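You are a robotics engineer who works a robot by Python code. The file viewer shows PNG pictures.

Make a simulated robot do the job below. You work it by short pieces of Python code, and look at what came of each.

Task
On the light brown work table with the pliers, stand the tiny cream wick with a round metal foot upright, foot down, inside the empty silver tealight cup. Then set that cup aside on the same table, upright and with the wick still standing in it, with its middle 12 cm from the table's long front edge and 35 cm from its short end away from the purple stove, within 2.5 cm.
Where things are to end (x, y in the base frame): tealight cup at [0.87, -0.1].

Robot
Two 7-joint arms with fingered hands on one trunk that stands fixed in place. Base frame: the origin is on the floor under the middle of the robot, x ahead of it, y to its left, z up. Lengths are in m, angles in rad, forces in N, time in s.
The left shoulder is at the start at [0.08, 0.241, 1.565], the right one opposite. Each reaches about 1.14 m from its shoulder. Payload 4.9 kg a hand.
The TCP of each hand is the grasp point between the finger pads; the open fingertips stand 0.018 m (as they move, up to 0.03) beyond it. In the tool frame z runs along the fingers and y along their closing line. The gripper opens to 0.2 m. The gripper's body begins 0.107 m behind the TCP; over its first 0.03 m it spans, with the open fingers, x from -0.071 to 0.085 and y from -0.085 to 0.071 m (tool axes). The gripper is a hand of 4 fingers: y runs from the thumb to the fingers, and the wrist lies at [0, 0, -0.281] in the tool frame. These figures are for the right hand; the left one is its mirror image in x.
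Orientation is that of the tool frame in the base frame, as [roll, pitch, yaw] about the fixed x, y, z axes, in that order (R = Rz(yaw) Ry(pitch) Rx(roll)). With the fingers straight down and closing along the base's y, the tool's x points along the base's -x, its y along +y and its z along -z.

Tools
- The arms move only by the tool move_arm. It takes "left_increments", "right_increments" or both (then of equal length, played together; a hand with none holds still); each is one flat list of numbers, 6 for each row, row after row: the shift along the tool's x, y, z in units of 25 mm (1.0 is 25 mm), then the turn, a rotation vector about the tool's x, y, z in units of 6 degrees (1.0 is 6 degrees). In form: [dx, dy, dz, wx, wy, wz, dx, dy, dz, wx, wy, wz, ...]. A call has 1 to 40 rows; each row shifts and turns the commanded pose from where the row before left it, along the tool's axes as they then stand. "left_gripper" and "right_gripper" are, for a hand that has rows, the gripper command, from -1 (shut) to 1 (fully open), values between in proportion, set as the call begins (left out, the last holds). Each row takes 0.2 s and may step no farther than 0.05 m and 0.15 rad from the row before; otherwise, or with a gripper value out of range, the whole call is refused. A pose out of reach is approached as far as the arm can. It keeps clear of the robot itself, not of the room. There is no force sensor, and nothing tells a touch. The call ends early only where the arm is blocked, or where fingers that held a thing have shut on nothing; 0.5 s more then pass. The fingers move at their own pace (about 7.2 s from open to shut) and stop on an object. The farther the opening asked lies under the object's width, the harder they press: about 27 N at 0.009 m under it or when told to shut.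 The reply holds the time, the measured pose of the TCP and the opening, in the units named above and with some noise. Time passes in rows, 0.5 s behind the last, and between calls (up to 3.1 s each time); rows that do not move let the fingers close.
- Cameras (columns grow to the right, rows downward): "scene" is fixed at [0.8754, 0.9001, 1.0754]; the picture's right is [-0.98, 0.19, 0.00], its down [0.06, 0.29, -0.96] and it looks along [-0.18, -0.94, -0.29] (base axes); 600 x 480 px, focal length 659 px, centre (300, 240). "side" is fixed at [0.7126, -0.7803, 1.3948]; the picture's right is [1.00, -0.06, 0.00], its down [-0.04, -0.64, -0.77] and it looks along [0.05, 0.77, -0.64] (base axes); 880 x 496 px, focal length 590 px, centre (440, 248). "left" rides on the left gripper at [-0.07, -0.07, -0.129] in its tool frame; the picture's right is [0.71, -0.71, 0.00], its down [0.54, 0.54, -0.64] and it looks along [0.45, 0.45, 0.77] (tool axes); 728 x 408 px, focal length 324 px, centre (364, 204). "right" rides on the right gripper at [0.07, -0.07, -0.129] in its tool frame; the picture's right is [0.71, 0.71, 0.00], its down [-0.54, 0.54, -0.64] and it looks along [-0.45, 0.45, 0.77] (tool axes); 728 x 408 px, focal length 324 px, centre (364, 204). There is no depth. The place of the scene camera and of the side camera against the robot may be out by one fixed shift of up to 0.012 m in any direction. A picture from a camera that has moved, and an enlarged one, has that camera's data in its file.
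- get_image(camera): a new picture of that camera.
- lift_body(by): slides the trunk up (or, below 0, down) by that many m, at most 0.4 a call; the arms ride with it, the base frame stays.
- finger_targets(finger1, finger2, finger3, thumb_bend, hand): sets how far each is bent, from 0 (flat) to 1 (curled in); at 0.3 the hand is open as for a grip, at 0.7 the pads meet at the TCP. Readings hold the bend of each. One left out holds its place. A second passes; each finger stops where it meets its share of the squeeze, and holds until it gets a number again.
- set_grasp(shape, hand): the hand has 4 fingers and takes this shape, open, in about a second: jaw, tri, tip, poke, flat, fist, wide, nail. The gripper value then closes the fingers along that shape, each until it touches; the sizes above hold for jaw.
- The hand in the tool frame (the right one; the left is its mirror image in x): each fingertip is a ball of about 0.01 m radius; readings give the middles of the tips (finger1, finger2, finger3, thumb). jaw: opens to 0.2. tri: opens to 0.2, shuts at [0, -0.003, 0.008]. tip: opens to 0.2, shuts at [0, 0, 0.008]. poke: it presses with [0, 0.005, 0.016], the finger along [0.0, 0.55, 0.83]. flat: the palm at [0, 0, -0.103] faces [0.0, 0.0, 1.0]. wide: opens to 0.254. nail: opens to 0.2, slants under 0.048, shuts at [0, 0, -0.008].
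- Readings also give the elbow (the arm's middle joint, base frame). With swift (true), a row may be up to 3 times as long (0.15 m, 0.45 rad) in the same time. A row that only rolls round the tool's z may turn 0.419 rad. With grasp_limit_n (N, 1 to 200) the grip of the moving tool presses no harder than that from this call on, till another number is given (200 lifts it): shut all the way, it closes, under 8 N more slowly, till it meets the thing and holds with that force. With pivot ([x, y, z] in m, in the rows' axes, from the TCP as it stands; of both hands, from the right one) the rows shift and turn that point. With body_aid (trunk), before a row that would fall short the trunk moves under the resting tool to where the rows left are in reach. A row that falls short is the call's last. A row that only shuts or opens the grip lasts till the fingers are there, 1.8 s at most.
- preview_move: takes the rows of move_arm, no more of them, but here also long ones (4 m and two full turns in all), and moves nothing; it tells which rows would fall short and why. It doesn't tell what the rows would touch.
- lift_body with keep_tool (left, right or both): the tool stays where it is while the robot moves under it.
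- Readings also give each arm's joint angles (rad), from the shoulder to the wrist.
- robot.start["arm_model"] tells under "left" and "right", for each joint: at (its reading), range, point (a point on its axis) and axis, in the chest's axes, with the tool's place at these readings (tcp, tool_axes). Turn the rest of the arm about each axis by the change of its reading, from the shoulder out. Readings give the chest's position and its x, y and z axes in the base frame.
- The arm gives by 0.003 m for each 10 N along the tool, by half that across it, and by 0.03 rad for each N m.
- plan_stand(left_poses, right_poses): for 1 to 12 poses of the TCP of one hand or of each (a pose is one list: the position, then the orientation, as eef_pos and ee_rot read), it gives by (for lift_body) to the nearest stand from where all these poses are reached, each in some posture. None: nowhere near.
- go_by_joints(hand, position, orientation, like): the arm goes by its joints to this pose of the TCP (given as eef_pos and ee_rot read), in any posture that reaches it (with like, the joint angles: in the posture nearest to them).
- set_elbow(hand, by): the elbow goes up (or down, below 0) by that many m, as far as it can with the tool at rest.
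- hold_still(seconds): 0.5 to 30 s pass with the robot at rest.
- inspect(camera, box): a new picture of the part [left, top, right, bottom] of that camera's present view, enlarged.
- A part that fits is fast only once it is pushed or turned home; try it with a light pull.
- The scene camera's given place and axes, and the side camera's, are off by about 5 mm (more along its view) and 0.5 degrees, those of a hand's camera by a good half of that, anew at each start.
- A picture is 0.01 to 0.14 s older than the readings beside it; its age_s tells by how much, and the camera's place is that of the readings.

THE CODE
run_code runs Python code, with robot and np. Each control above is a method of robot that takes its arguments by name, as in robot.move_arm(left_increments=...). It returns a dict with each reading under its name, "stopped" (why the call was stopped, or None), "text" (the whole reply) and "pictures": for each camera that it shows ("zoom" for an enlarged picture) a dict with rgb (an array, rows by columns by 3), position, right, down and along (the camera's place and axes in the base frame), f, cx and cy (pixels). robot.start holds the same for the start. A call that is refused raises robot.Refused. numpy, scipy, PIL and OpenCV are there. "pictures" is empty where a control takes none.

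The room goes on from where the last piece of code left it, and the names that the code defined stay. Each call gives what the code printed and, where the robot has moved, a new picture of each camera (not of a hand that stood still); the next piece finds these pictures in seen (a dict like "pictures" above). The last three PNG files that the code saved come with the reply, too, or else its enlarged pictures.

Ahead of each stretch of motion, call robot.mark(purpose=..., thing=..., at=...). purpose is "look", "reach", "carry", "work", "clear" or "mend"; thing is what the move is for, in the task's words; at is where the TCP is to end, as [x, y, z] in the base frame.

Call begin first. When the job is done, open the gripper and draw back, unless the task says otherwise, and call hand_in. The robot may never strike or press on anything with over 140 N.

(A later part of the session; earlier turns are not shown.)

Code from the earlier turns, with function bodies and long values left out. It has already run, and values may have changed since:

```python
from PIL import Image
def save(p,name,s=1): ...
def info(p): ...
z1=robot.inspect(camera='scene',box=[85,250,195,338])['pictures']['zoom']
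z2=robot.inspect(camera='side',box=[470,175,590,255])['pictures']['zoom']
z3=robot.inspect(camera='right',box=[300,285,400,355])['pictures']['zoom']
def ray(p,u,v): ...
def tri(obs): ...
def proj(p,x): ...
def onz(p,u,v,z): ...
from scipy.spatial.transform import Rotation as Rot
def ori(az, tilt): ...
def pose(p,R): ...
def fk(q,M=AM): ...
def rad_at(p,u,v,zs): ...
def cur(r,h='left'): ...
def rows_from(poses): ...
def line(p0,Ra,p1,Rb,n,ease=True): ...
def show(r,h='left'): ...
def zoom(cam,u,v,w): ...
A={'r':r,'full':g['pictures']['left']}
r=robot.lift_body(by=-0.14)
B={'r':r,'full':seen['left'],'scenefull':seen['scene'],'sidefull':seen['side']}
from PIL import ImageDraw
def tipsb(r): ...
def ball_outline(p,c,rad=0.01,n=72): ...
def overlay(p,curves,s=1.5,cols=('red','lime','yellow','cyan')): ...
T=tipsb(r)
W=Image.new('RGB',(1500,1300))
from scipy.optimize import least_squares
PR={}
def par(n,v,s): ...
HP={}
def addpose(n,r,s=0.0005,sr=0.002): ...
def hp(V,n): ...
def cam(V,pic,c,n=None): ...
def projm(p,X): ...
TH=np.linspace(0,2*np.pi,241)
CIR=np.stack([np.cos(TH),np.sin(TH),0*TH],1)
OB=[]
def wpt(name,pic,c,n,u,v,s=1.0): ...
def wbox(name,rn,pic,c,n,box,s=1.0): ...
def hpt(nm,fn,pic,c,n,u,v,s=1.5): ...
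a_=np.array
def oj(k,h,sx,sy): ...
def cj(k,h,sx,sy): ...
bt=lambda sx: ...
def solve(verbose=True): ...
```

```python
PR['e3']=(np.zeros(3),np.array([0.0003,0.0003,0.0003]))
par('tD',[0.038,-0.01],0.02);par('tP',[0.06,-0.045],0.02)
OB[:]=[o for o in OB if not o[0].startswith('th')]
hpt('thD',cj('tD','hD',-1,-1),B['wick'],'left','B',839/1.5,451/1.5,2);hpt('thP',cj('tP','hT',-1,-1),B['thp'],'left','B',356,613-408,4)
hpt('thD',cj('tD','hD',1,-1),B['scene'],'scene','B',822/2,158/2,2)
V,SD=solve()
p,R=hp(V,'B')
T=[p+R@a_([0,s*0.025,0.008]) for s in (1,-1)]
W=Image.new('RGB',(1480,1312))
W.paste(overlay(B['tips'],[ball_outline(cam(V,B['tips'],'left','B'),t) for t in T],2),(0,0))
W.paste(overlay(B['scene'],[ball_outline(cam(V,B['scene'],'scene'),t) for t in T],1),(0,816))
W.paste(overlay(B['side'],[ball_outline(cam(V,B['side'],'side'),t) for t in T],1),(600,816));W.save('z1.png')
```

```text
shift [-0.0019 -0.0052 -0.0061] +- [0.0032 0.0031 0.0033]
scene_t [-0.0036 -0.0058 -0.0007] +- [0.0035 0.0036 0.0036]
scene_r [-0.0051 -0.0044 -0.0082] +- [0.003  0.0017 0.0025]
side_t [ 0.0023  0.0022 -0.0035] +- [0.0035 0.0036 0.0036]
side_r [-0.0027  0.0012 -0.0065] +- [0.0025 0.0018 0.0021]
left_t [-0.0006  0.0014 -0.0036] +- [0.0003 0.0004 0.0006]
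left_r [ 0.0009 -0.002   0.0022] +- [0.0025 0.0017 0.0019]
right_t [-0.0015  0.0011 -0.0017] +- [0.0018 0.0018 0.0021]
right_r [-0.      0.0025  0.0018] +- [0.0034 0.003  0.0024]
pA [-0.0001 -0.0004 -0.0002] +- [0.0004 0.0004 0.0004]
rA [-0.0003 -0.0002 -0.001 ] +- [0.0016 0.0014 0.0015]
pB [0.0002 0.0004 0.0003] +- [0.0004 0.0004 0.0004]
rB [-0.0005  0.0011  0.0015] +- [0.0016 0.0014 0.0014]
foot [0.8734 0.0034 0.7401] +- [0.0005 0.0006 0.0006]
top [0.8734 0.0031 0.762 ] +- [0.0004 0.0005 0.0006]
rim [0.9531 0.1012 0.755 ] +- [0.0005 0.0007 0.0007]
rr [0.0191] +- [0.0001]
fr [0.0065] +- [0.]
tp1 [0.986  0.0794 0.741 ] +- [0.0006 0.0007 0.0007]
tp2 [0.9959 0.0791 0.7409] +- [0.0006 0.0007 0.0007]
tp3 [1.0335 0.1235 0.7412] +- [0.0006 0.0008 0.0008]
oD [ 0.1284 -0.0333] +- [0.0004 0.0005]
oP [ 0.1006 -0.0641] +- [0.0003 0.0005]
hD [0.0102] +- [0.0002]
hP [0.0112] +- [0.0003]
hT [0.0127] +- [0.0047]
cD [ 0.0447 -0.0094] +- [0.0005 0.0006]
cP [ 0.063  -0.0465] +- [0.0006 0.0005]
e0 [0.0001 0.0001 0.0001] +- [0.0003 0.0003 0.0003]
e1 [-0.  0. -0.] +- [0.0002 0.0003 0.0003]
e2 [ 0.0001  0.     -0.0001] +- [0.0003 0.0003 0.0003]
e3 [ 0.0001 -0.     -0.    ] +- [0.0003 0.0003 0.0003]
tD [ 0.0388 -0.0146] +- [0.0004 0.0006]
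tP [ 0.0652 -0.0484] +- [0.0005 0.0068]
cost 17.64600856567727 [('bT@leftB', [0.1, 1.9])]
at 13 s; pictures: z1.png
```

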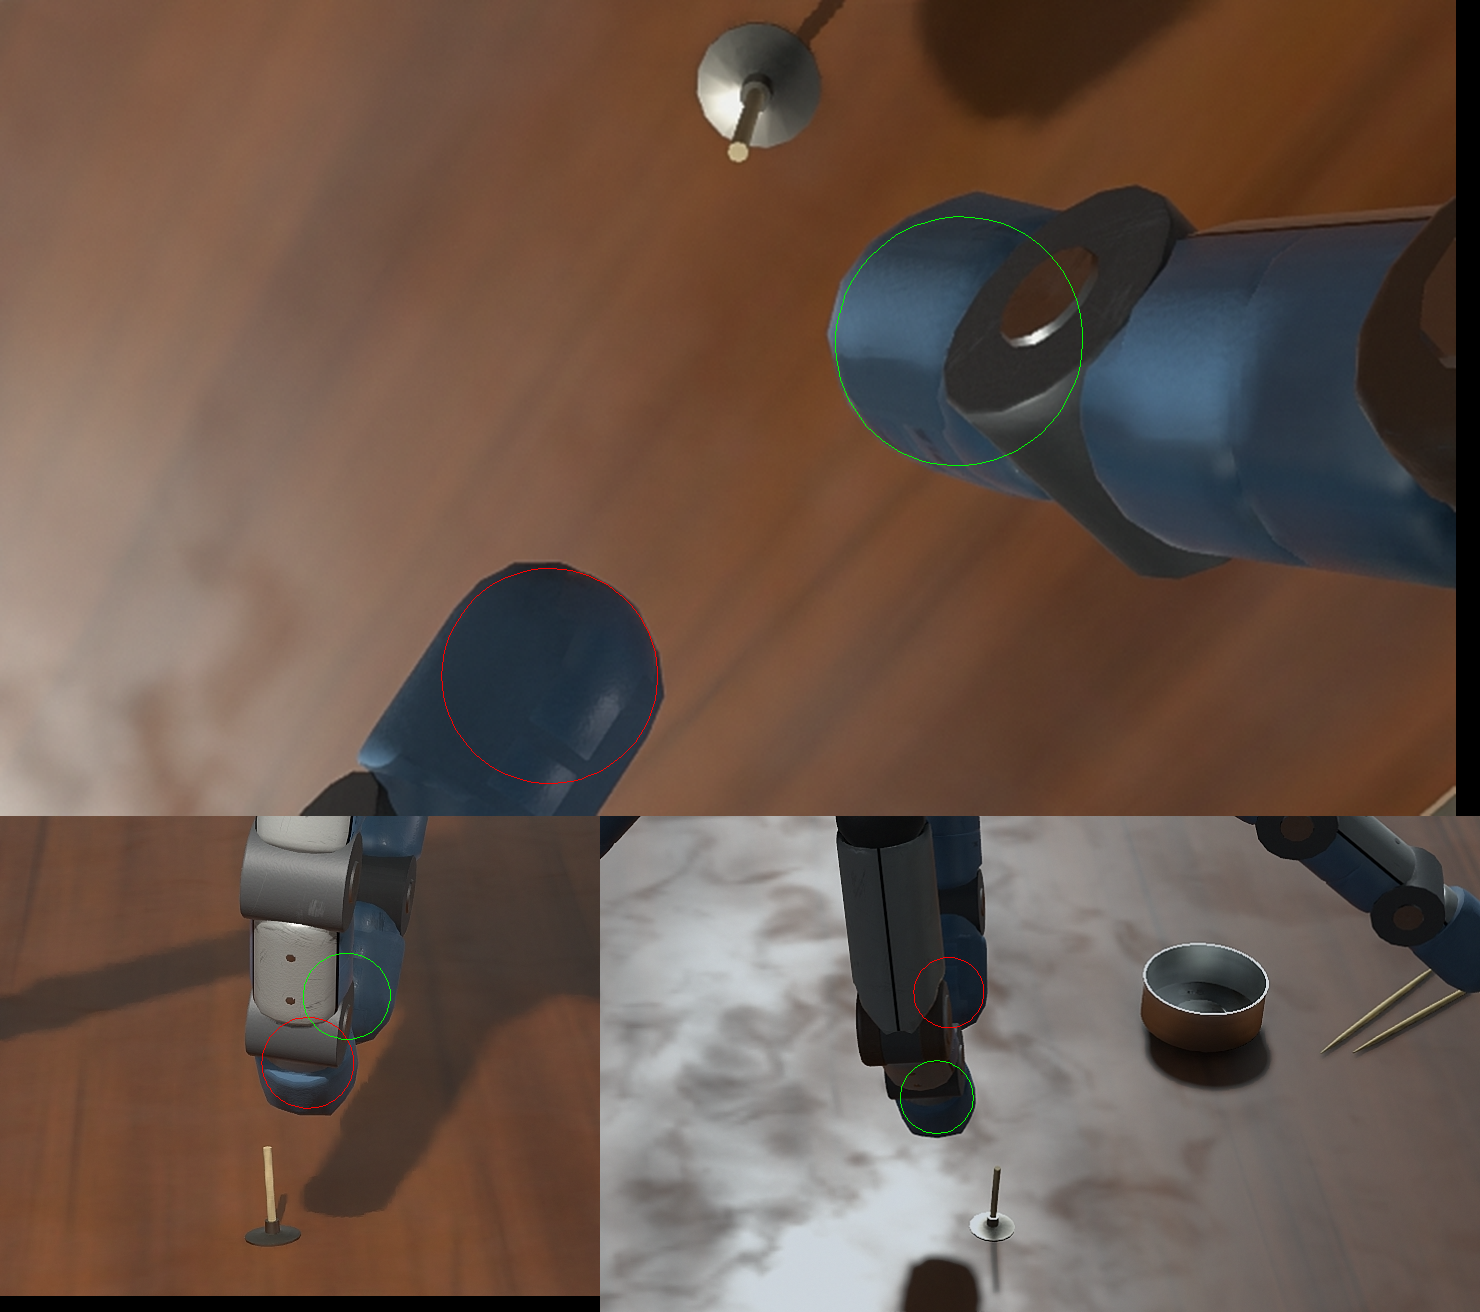

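```python
PIN=a_([0,0,0.008])
def ss(s): s=np.clip(s,0,1);return s*s*(3-2*s)
def path(p0,Ra,p1,Rb,n,hx=(0,1),hz=(0,1),bump=None):
    # p0,p1: pinch points; horizontal and vertical parts eased over their own spans
    rv=Rot.from_matrix(Ra.T@Rb).as_rotvec();P=[]
    for i in range(n+1):
        s=i/n;a=ss((s-hx[0])/(hx[1]-hx[0]));b=ss((s-hz[0])/(hz[1]-hz[0]))
        q=a_([*(p0[:2]+(p1[:2]-p0[:2])*a),p0[2]+(p1[2]-p0[2])*b])
        if bump: q[2]+=bump(s)
        Rq=Ra@Rot.from_rotvec(rv*a).as_matrix();P.append((q-Rq@PIN,Rq))
    return P
p,R=hp(V,'B');Rg=ori(-12,9)
G=a_([0.8734,0.0032,0.7600])
rows=rows_from(path(p+R@PIN,R,G,Rg,9,hx=(0,0.55),hz=(0.1,1)))
print(robot.preview_move(left_increments=rows)['text'])
robot.mark(purpose='reach',thing='wick',at=(G-Rg@PIN).tolist())
r=robot.move_arm(left_increments=rows,left_gripper=-0.85);show(r)
def snap(r,x):
    D={'r':r}
    for c,w in (('left',120),('scene',100),('side',146)):
        f=robot.get_image(camera=c)['pictures'][c];D[c+'full']=f
        if c=='left': u,v=366,168
        else: u,v=proj(cam(V,f,c),x)
        D[c]=zoom(c,u,v,w)
    return D
C=snap(r,G)
save(C['left'],'z1.png',2);save(C['scene'],'z2.png',2);save(C['side'],'z3.png',1.5)
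```

```text
every row is in reach
left fingertips at the last pose, as now bent (base frame): [[1.012, -0.027, 0.802], [0.88, 0.027, 0.758], [0.73, 0.034, 0.756], [0.869, -0.021, 0.758]]
stopped None t 15.1 pos [0.8729 0.0037 0.7663] rot [-3.137, 0.157, 2.927] w 0.0144
 tips [[-0.1433, 0.0003, -0.0102], [-0.0006, 0.0169, 0.0078], [0.1433, -0.0001, -0.0102], [-0.0002, -0.0176, 0.0081]] bend [0.0, 0.67, 0.0, 0.67]
 tips base [[1.0097, -0.0258, 0.7988], [0.8783, 0.0198, 0.7586], [0.733, 0.0341, 0.754], [0.8706, -0.0138, 0.7584]]
 q [-0.236, 0.969, -0.12, 1.07, 0.091, -1.873, 1.702] elbow [0.4599, 0.1459, 0.9008] chest [0.0046, -0.0002, 1.12]
at 15 s; pictures: scene, left, side, z1.png, z2.png, z3.png
```

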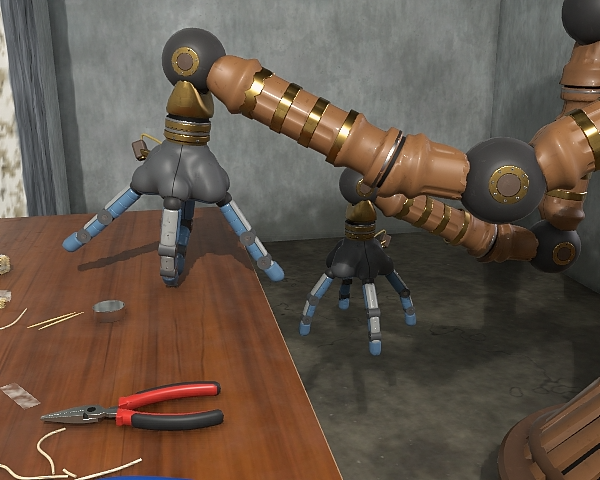

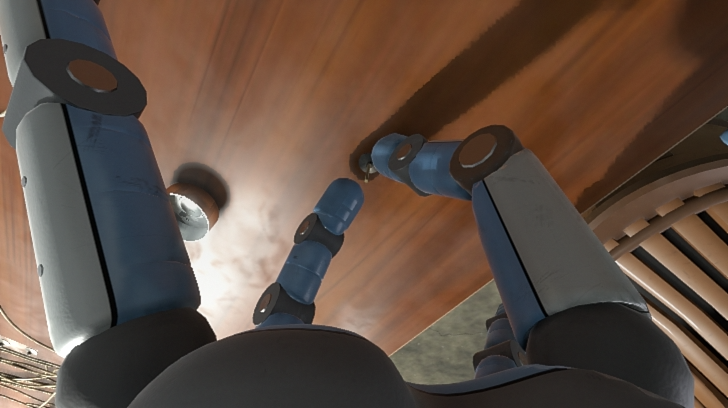

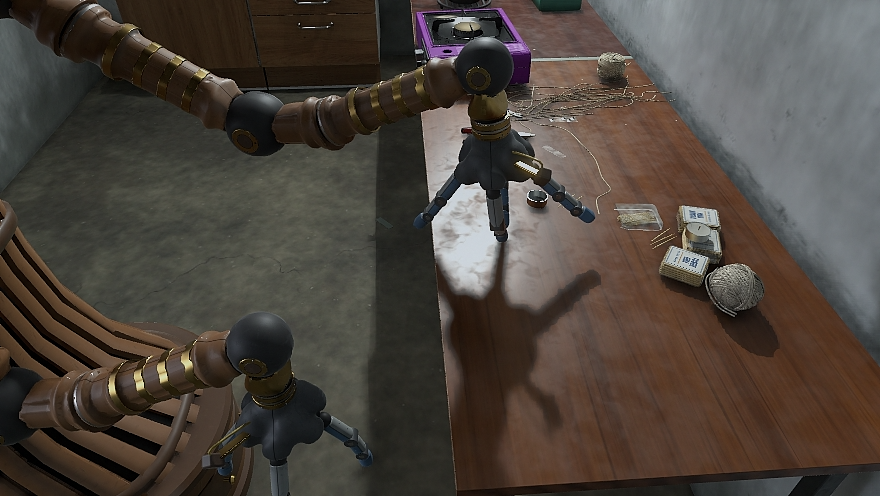

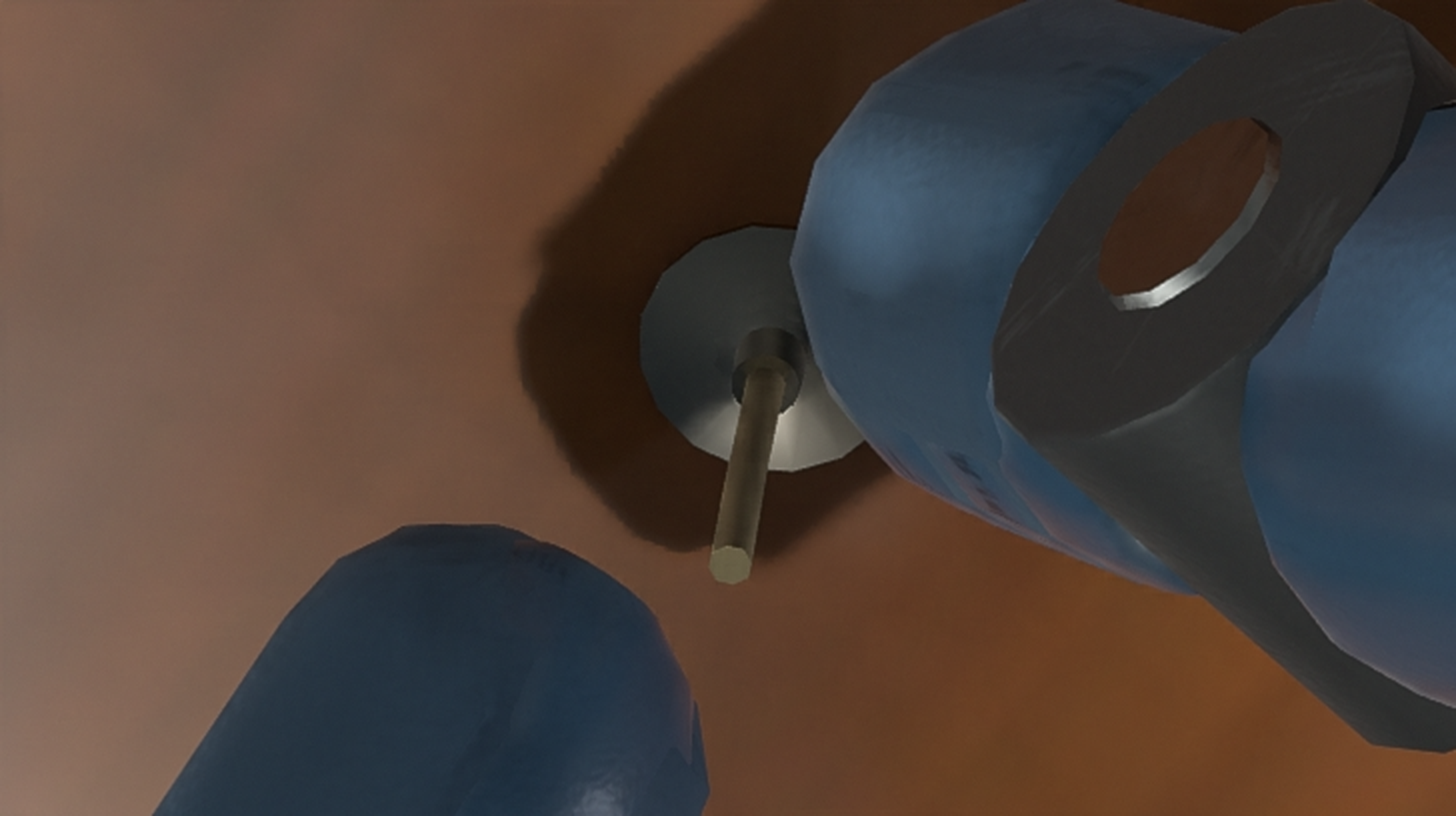

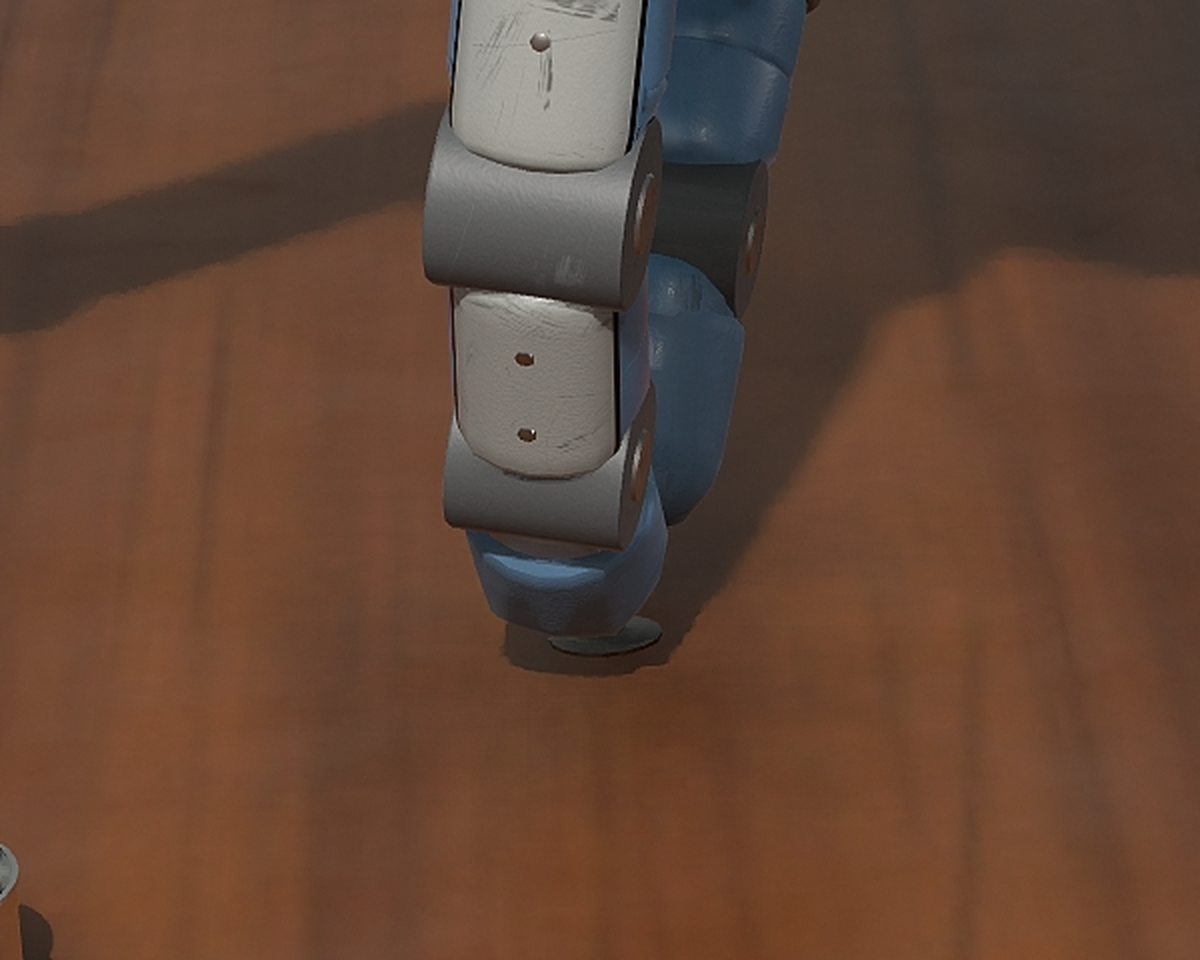

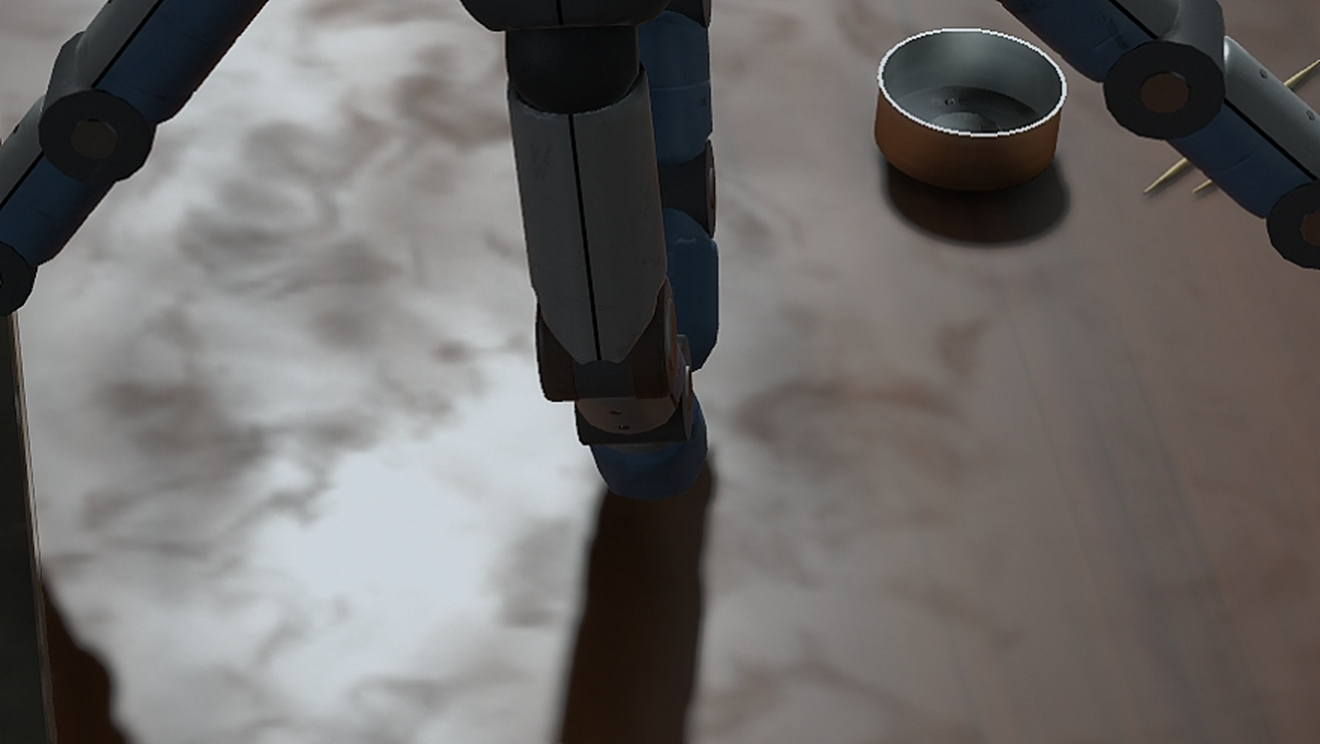

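```python
addpose('C',C['r'])
wpt('top',C['left'],'left','C',730.5/2,564.5/2);wbox('foot','fr',C['left'],'left','C',a_([640,np.nan,225,471])/2)
par('cD2',[0.038,-0.01],0.02);par('cP2',[0.06,-0.045],0.02);par('tD2',[0.032,-0.014],0.02)
hpt('thD',cj('tD2','hD',-1,-1),C['left'],'left','C',1183/2,207/2,2);hpt('thD',cj('tD2','hD',1,-1),C['scene'],'scene','C',756/2,239/2,2)
hpt('f2D',cj('cD2','hD',1,1),C['scene'],'scene','C',642/2,462/2,2);hpt('f2P',cj('cP2','hP',1,1),C['scene'],'scene','C',647/2,214/2,2)
hpt('b2',lambda V:[0,0.0172,0.008],C['left'],'left','C',474/2,754/2,5)
OB.append(('len',lambda V:a_([np.linalg.norm(V['cD2']-[0.0172,0.008])-np.linalg.norm(V['cD']-[0.025,0.008]),np.linalg.norm(V['cD2']-V['cP2'])-np.linalg.norm(V['cD']-V['cP']),np.linalg.norm(V['tD2']-[0.0172,0.008])-np.linalg.norm(V['tD']-[0.025,0.008])])/0.0004))
V,SD=solve(False)
for k in ('foot','top','rim','pC','rC','cD2','cP2','tD2','left_t'): print(k,V[k].round(4),SD[k].round(4))
p,R=hp(V,'C');print('pinch',p+R@PIN,'top-pinch',V['top']-p-R@PIN,'foot-pinch',V['foot']-p-R@PIN, 'tool',R.T@(V['top']-p),R[:,1])
cl=cam(V,C['left'],'left','C')
T=[p+R@a_([0,s*0.0172,0.008]) for s in (1,-1)]
overlay(C['left'],[ball_outline(cl,t) for t in T]+[projm(cl,T)],2).save('z1.png')
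```

```text
cost 51.135318482293 [('bT@leftB', [0.7, 2.4]), ('thD@leftB', [2.2, 1.6]), ('thD@leftC', [-2.7, -2.1]), ('b2@leftC', [-2.4, -1.5]), ('len', [-0.4, -0.2, 4.0])]
foot [0.8735 0.0031 0.7407] [0.0004 0.0005 0.0006]
top [0.8735 0.0028 0.7623] [0.0004 0.0004 0.0005]
rim [0.9532 0.1006 0.7553] [0.0004 0.0005 0.0006]
pC [ 0.0002  0.0004 -0.0008] [0.0003 0.0003 0.0004]
rC [-0.0005 -0.0019  0.0007] [0.0019 0.0019 0.0019]
cD2 [ 0.0346 -0.0113] [0.0008 0.0006]
cP2 [ 0.0545 -0.0474] [0.001  0.0006]
tD2 [ 0.0324 -0.0157] [0.0003 0.0005]
left_t [-0.0009  0.0016 -0.0032] [0.0003 0.0004 0.0005]
pinch [0.87429389 0.00378876 0.75763815] top-pinch [-0.0007698  -0.00101547  0.00470753] foot-pinch [-0.00081011 -0.00067861 -0.01694254] tool [-0.00021504 -0.00117785  0.00327231] [ 0.21301268  0.97703855 -0.00461287]
at 15 s; pictures: z1.png
```

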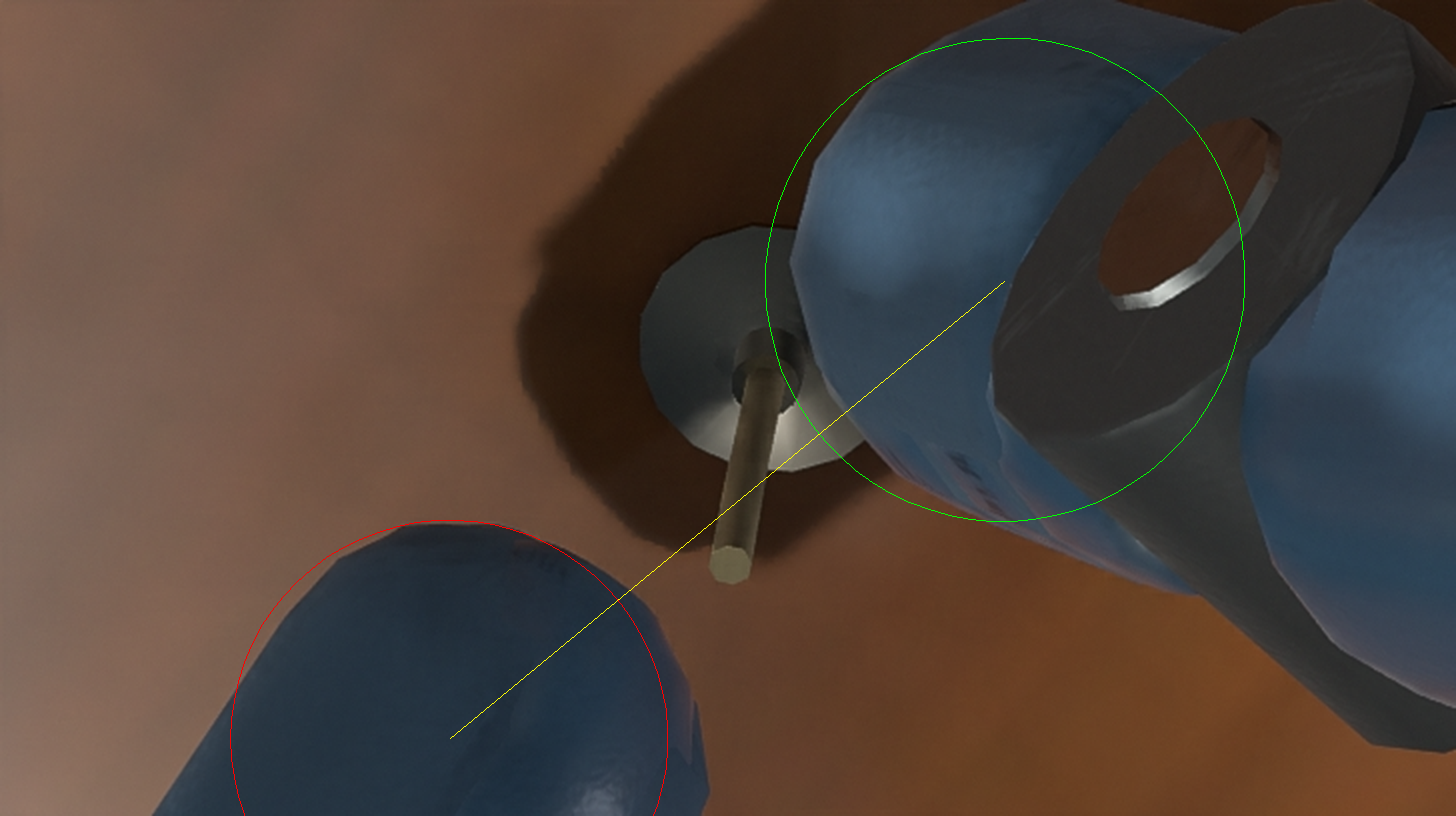

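```python
OB[:]=[o for o in OB if not (o[0].startswith('b2') or o[0].startswith('bT') or o[0]=='len')]
par('b2B',[0.0256,0.0081],0.0005);par('bTB',[0.024,0.0086],0.0005);par('b2C',[0.0169,0.0078],0.0005);par('bTC',[0.0176,0.0081],0.0005)
bb=lambda k,s:(lambda V:[0,s*V[k][0],V[k][1]])
hpt('b2',bb('b2B',1),B['tips'],'left','B',550/2,676/2,3);hpt('bT',bb('bTB',-1),B['tips'],'left','B',958/2,335/2,3)
hpt('b2',bb('b2C',1),C['left'],'left','C',478/2,754/2,5);hpt('bT',bb('bTC',-1),C['left'],'left','C',1045/2,275/2,6)
nr=np.linalg.norm
OB.append(('len',lambda V:a_([nr(V['cD2']-V['b2C'])-nr(V['cD']-V['b2B']),nr(V['cD2']-V['cP2'])-nr(V['cD']-V['cP']),nr(V['tD2']-V['bTC'])-nr(V['tD']-V['bTB'])])/0.0002))
V,SD=solve(False)
for k in ('foot','top','rim','pC','rC','cD2','cP2','tD2','b2C','bTC','left_t'): print(k,V[k].round(4),SD[k].round(4))
p,R=hp(V,'C');print('pinch',p+R@PIN,'top-pinch',V['top']-p-R@PIN,'foot-pinch',V['foot']-p-R@PIN, 'tool',R.T@(V['top']-p),R[:,1])
```

```text
cost 37.548167454419186 [('b2@leftC', [-1.6, -1.4])]
foot [0.8737 0.0033 0.7405] [0.0004 0.0005 0.0006]
top [0.8737 0.003  0.7622] [0.0004 0.0004 0.0005]
rim [0.9533 0.1008 0.7553] [0.0004 0.0006 0.0006]
pC [ 0.0002  0.0005 -0.0009] [0.0003 0.0003 0.0004]
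rC [-0.0003 -0.0018  0.0005] [0.0019 0.0019 0.0019]
cD2 [ 0.0345 -0.0111] [0.0008 0.0007]
cP2 [ 0.0544 -0.0473] [0.001  0.0006]
tD2 [ 0.0324 -0.016 ] [0.0003 0.0006]
b2C [0.0166 0.0075] [0.0004 0.0004]
bTC [0.0183 0.0075] [0.0004 0.0004]
left_t [-0.0009  0.0017 -0.0028] [0.0003 0.0004 0.0005]
pinch [0.87428853 0.00392274 0.75751283] top-pinch [-0.00059477 -0.00095811  0.00465909] foot-pinch [-0.00063387 -0.00060411 -0.01696565] tool [-0.00036386 -0.00108372  0.00334468] [ 0.21314281  0.97701079 -0.00447806]
at 15 s; pictures: none, as the robot has not moved
```

```python
def shift_rows(R,ds):
    out=[]
    for d in ds: out+=list(R.T@a_(d,float)/0.025)+[0,0,0]
    return [float(x) for x in out]
d=a_([-0.0005,-0.0004,0.0018])
r=robot.move_arm(left_increments=shift_rows(R,[d]+[[0,0,0]]*4),left_gripper=-1,grasp_limit_n=5);show(r)
D=snap(r,G)
save(D['left'],'z1.png',2);save(D['scene'],'z2.png',2)
```

```text
stopped None t 16.6 pos [0.8721 0.0027 0.7686] rot [-3.137, 0.157, 2.927] w 0.0001
 tips [[-0.1328, -0.0004, -0.003], [0.0001, 0.0084, 0.0091], [0.1325, -0.0001, -0.0018], [0.0004, -0.0067, 0.0079]] bend [0.14, 0.7, 0.14, 0.7]
 tips base [[0.9997, -0.0255, 0.7923], [0.8752, 0.0106, 0.7596], [0.7439, 0.0305, 0.7497], [0.8715, -0.0041, 0.7608]]
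 q [-0.237, 0.972, -0.12, 1.07, 0.091, -1.876, 1.703] elbow [0.4599, 0.1452, 0.9039] chest [0.0045, -0.0002, 1.12]
at 17 s; pictures: scene, left, side, z1.png, z2.png
```

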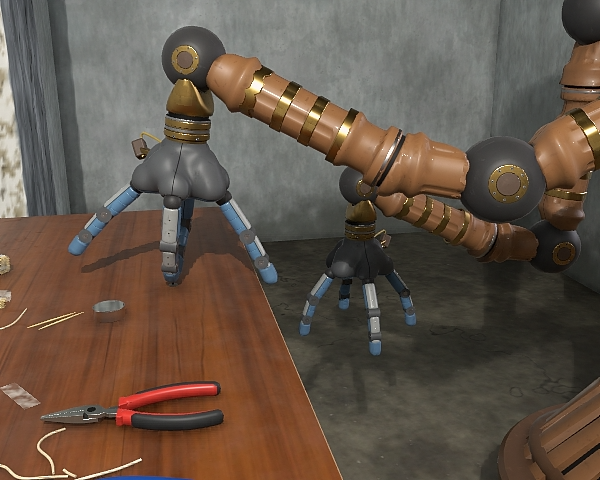

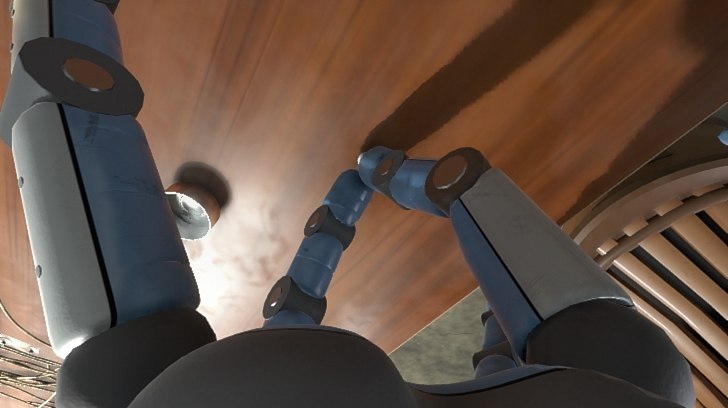

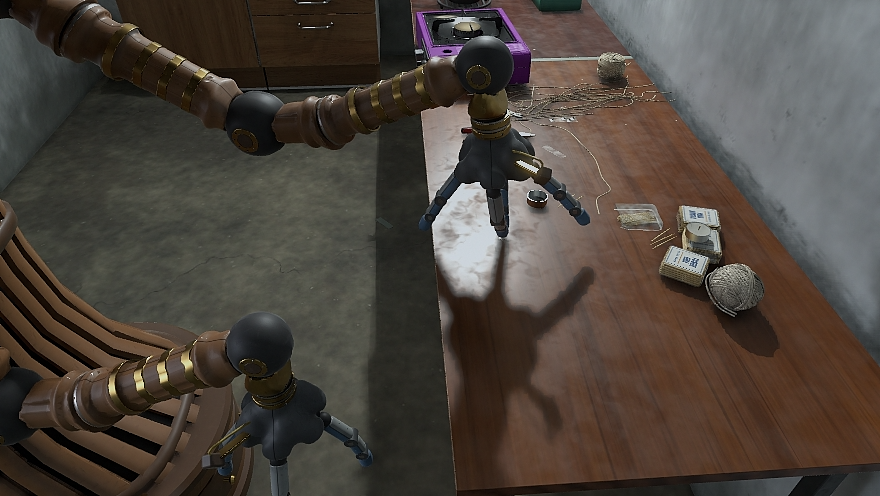

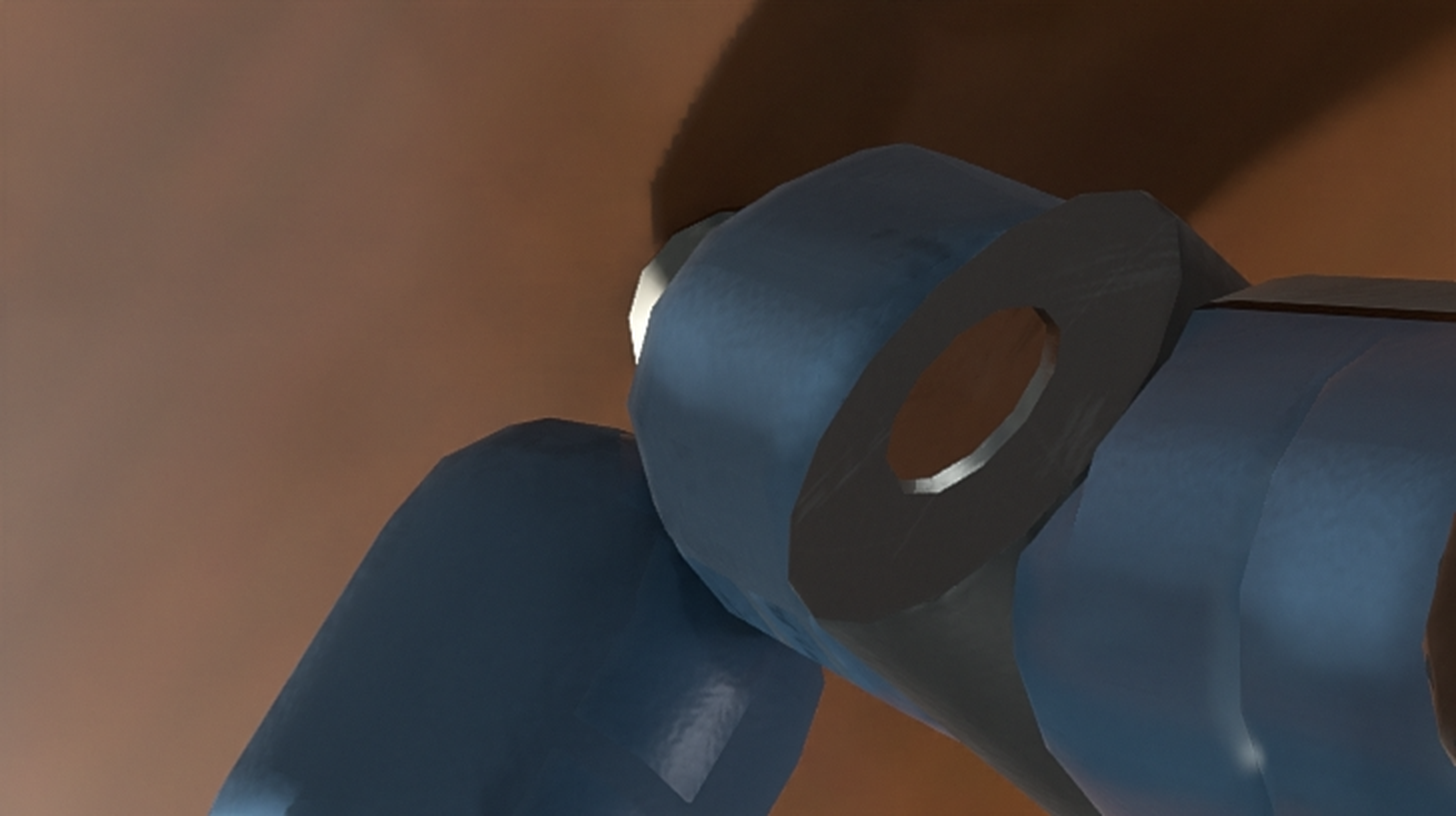

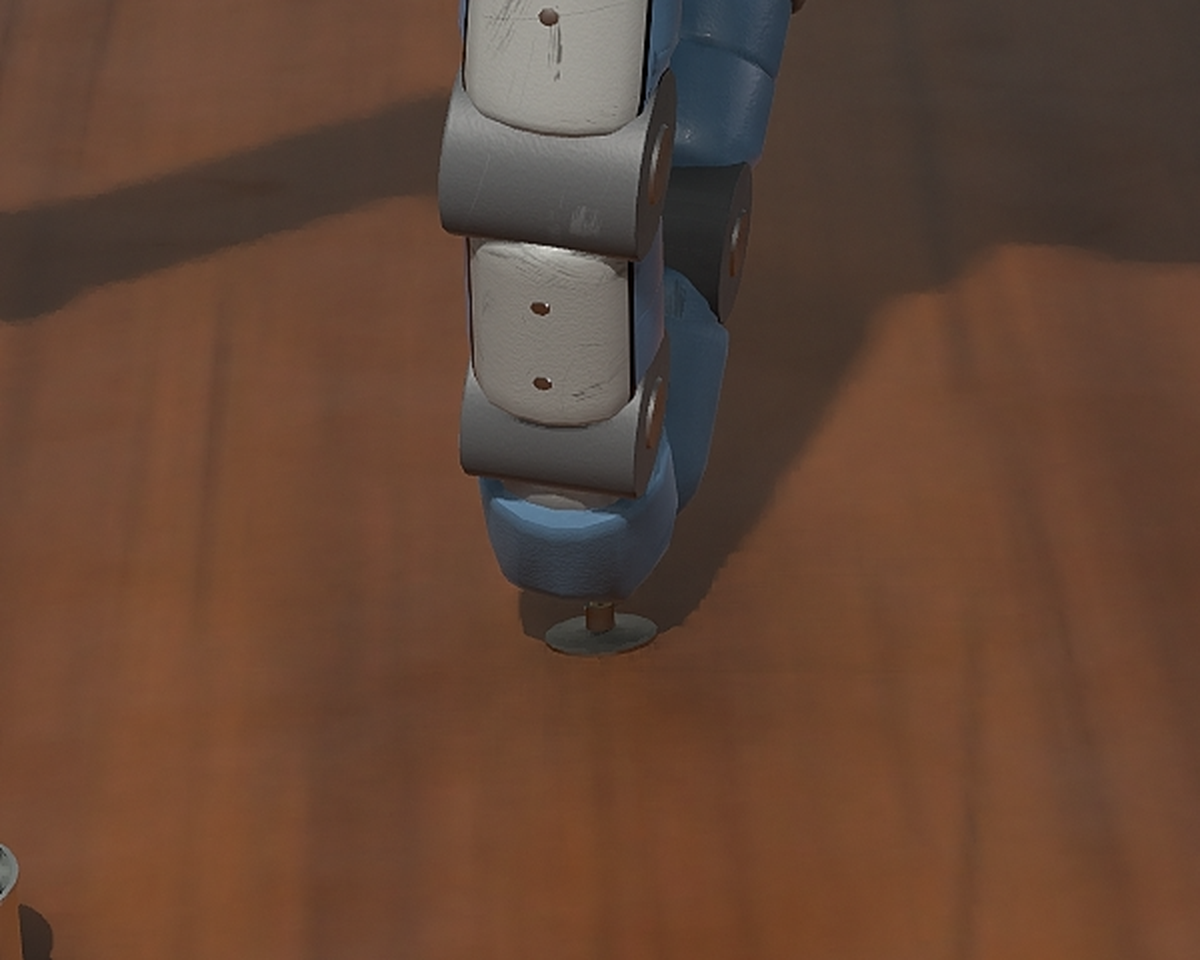

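```python
g=robot.get_image(camera='scene');print({k:v for k,v in g.items() if k!='pictures'})
print(robot.preview_move(left_increments=[0,0,0,0,0,0])['text'])
a=zoom('scene',265,270,100);save(a,'z1.png',1.5)
save(zoom('side',503,228,146),'z2.png',1.5)
```

```text
{'stopped': None, 'text': 'taken', 'taken': ''}
every row is in reach
left fingertips at the last pose, as now bent (base frame): [[1.001, -0.025, 0.792], [0.876, 0.011, 0.759], [0.744, 0.031, 0.749], [0.873, -0.005, 0.76]]
at 17 s; pictures: scene, side, z1.png, z2.png
```

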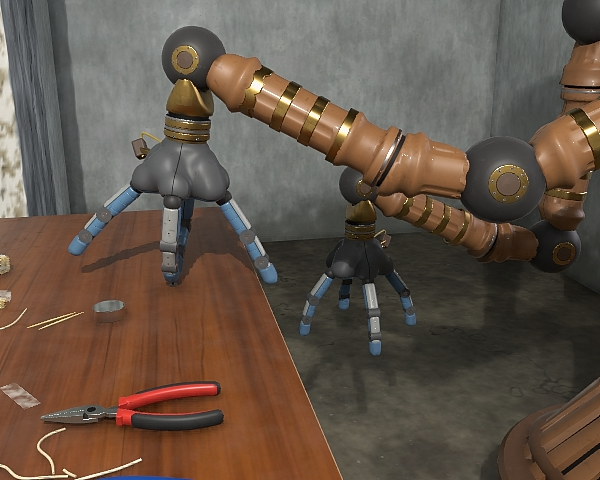

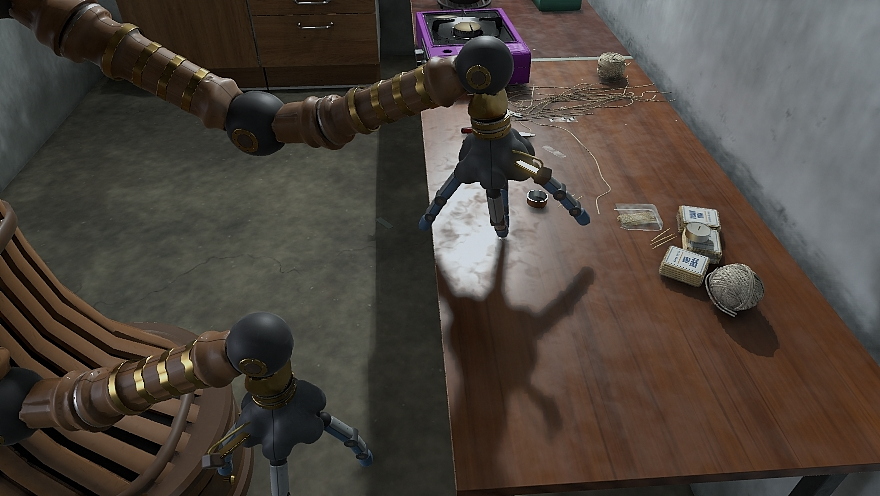

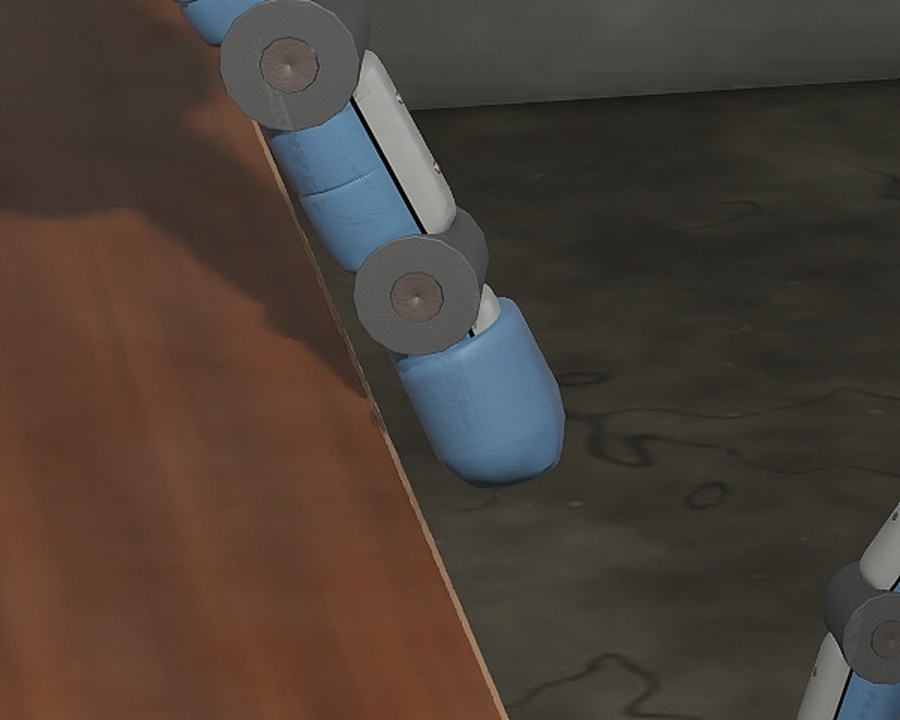

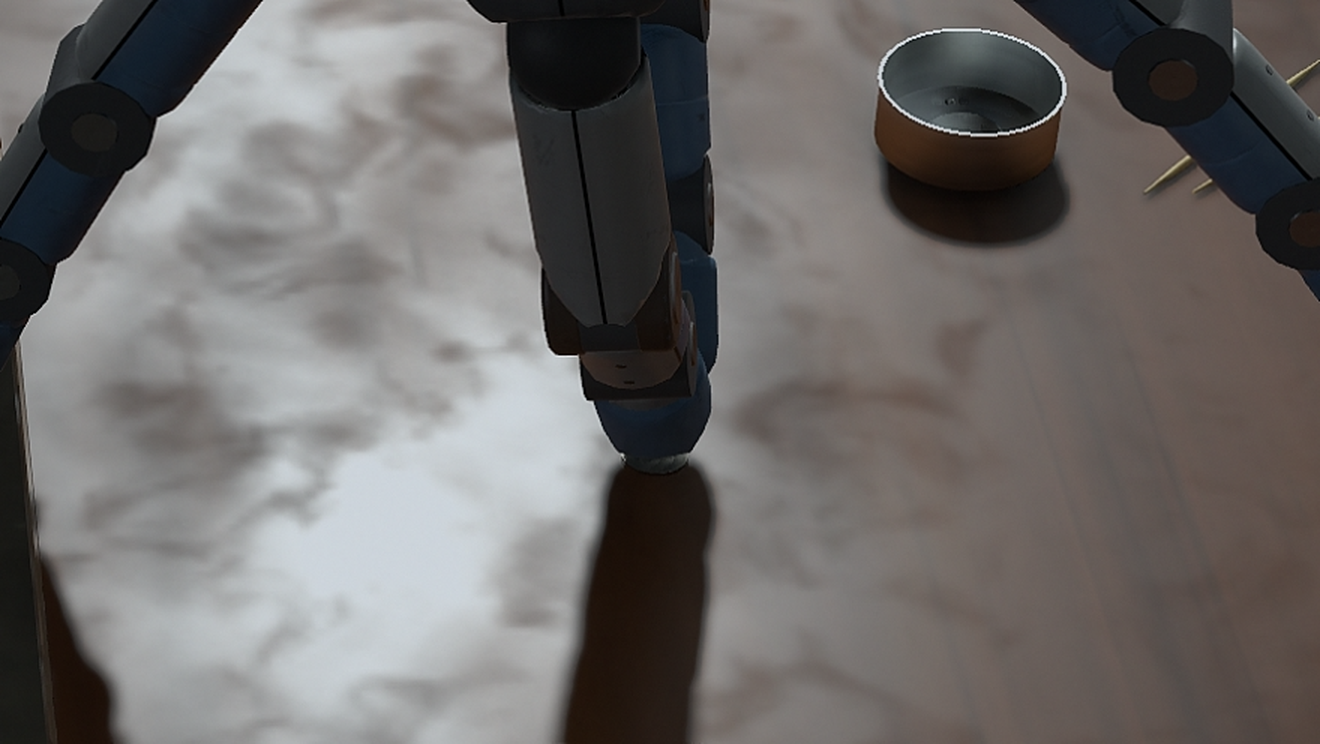

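```python
robot.mark(purpose='carry',thing='wick',at=[0.952,0.101,0.770])
p,R=cur(r)
r=robot.move_arm(left_increments=shift_rows(R,[[0,0,0.003],[0,0,0.006],[0.001,0.001,0.008],[0.002,0.002,0.008],[0.003,0.004,0.005]]));show(r)
p,R=cur(r)
E=snap(r,p+R@PIN)
save(E['left'],'z1.png',1.5);save(E['scene'],'z2.png',2)
```

```text
stopped None t 18.2 pos [0.8774 0.0098 0.7981] rot [-3.137, 0.157, 2.927] w 0.0001
 tips [[-0.1314, -0.0004, -0.0025], [0.0001, 0.0084, 0.0091], [0.1311, 0.0003, -0.003], [0.0005, -0.0083, 0.0076]] bend [0.16, 0.7, 0.15, 0.7]
 tips base [[1.0037, -0.0181, 0.8211], [0.8805, 0.0177, 0.7891], [0.7505, 0.0378, 0.7806], [0.8763, 0.0015, 0.7906]]
 q [-0.23, 1.014, -0.113, 1.063, 0.093, -1.911, 1.691] elbow [0.4692, 0.1447, 0.9165] chest [0.0046, -0.0002, 1.12]
at 18 s; pictures: scene, left, side, z1.png, z2.png
```

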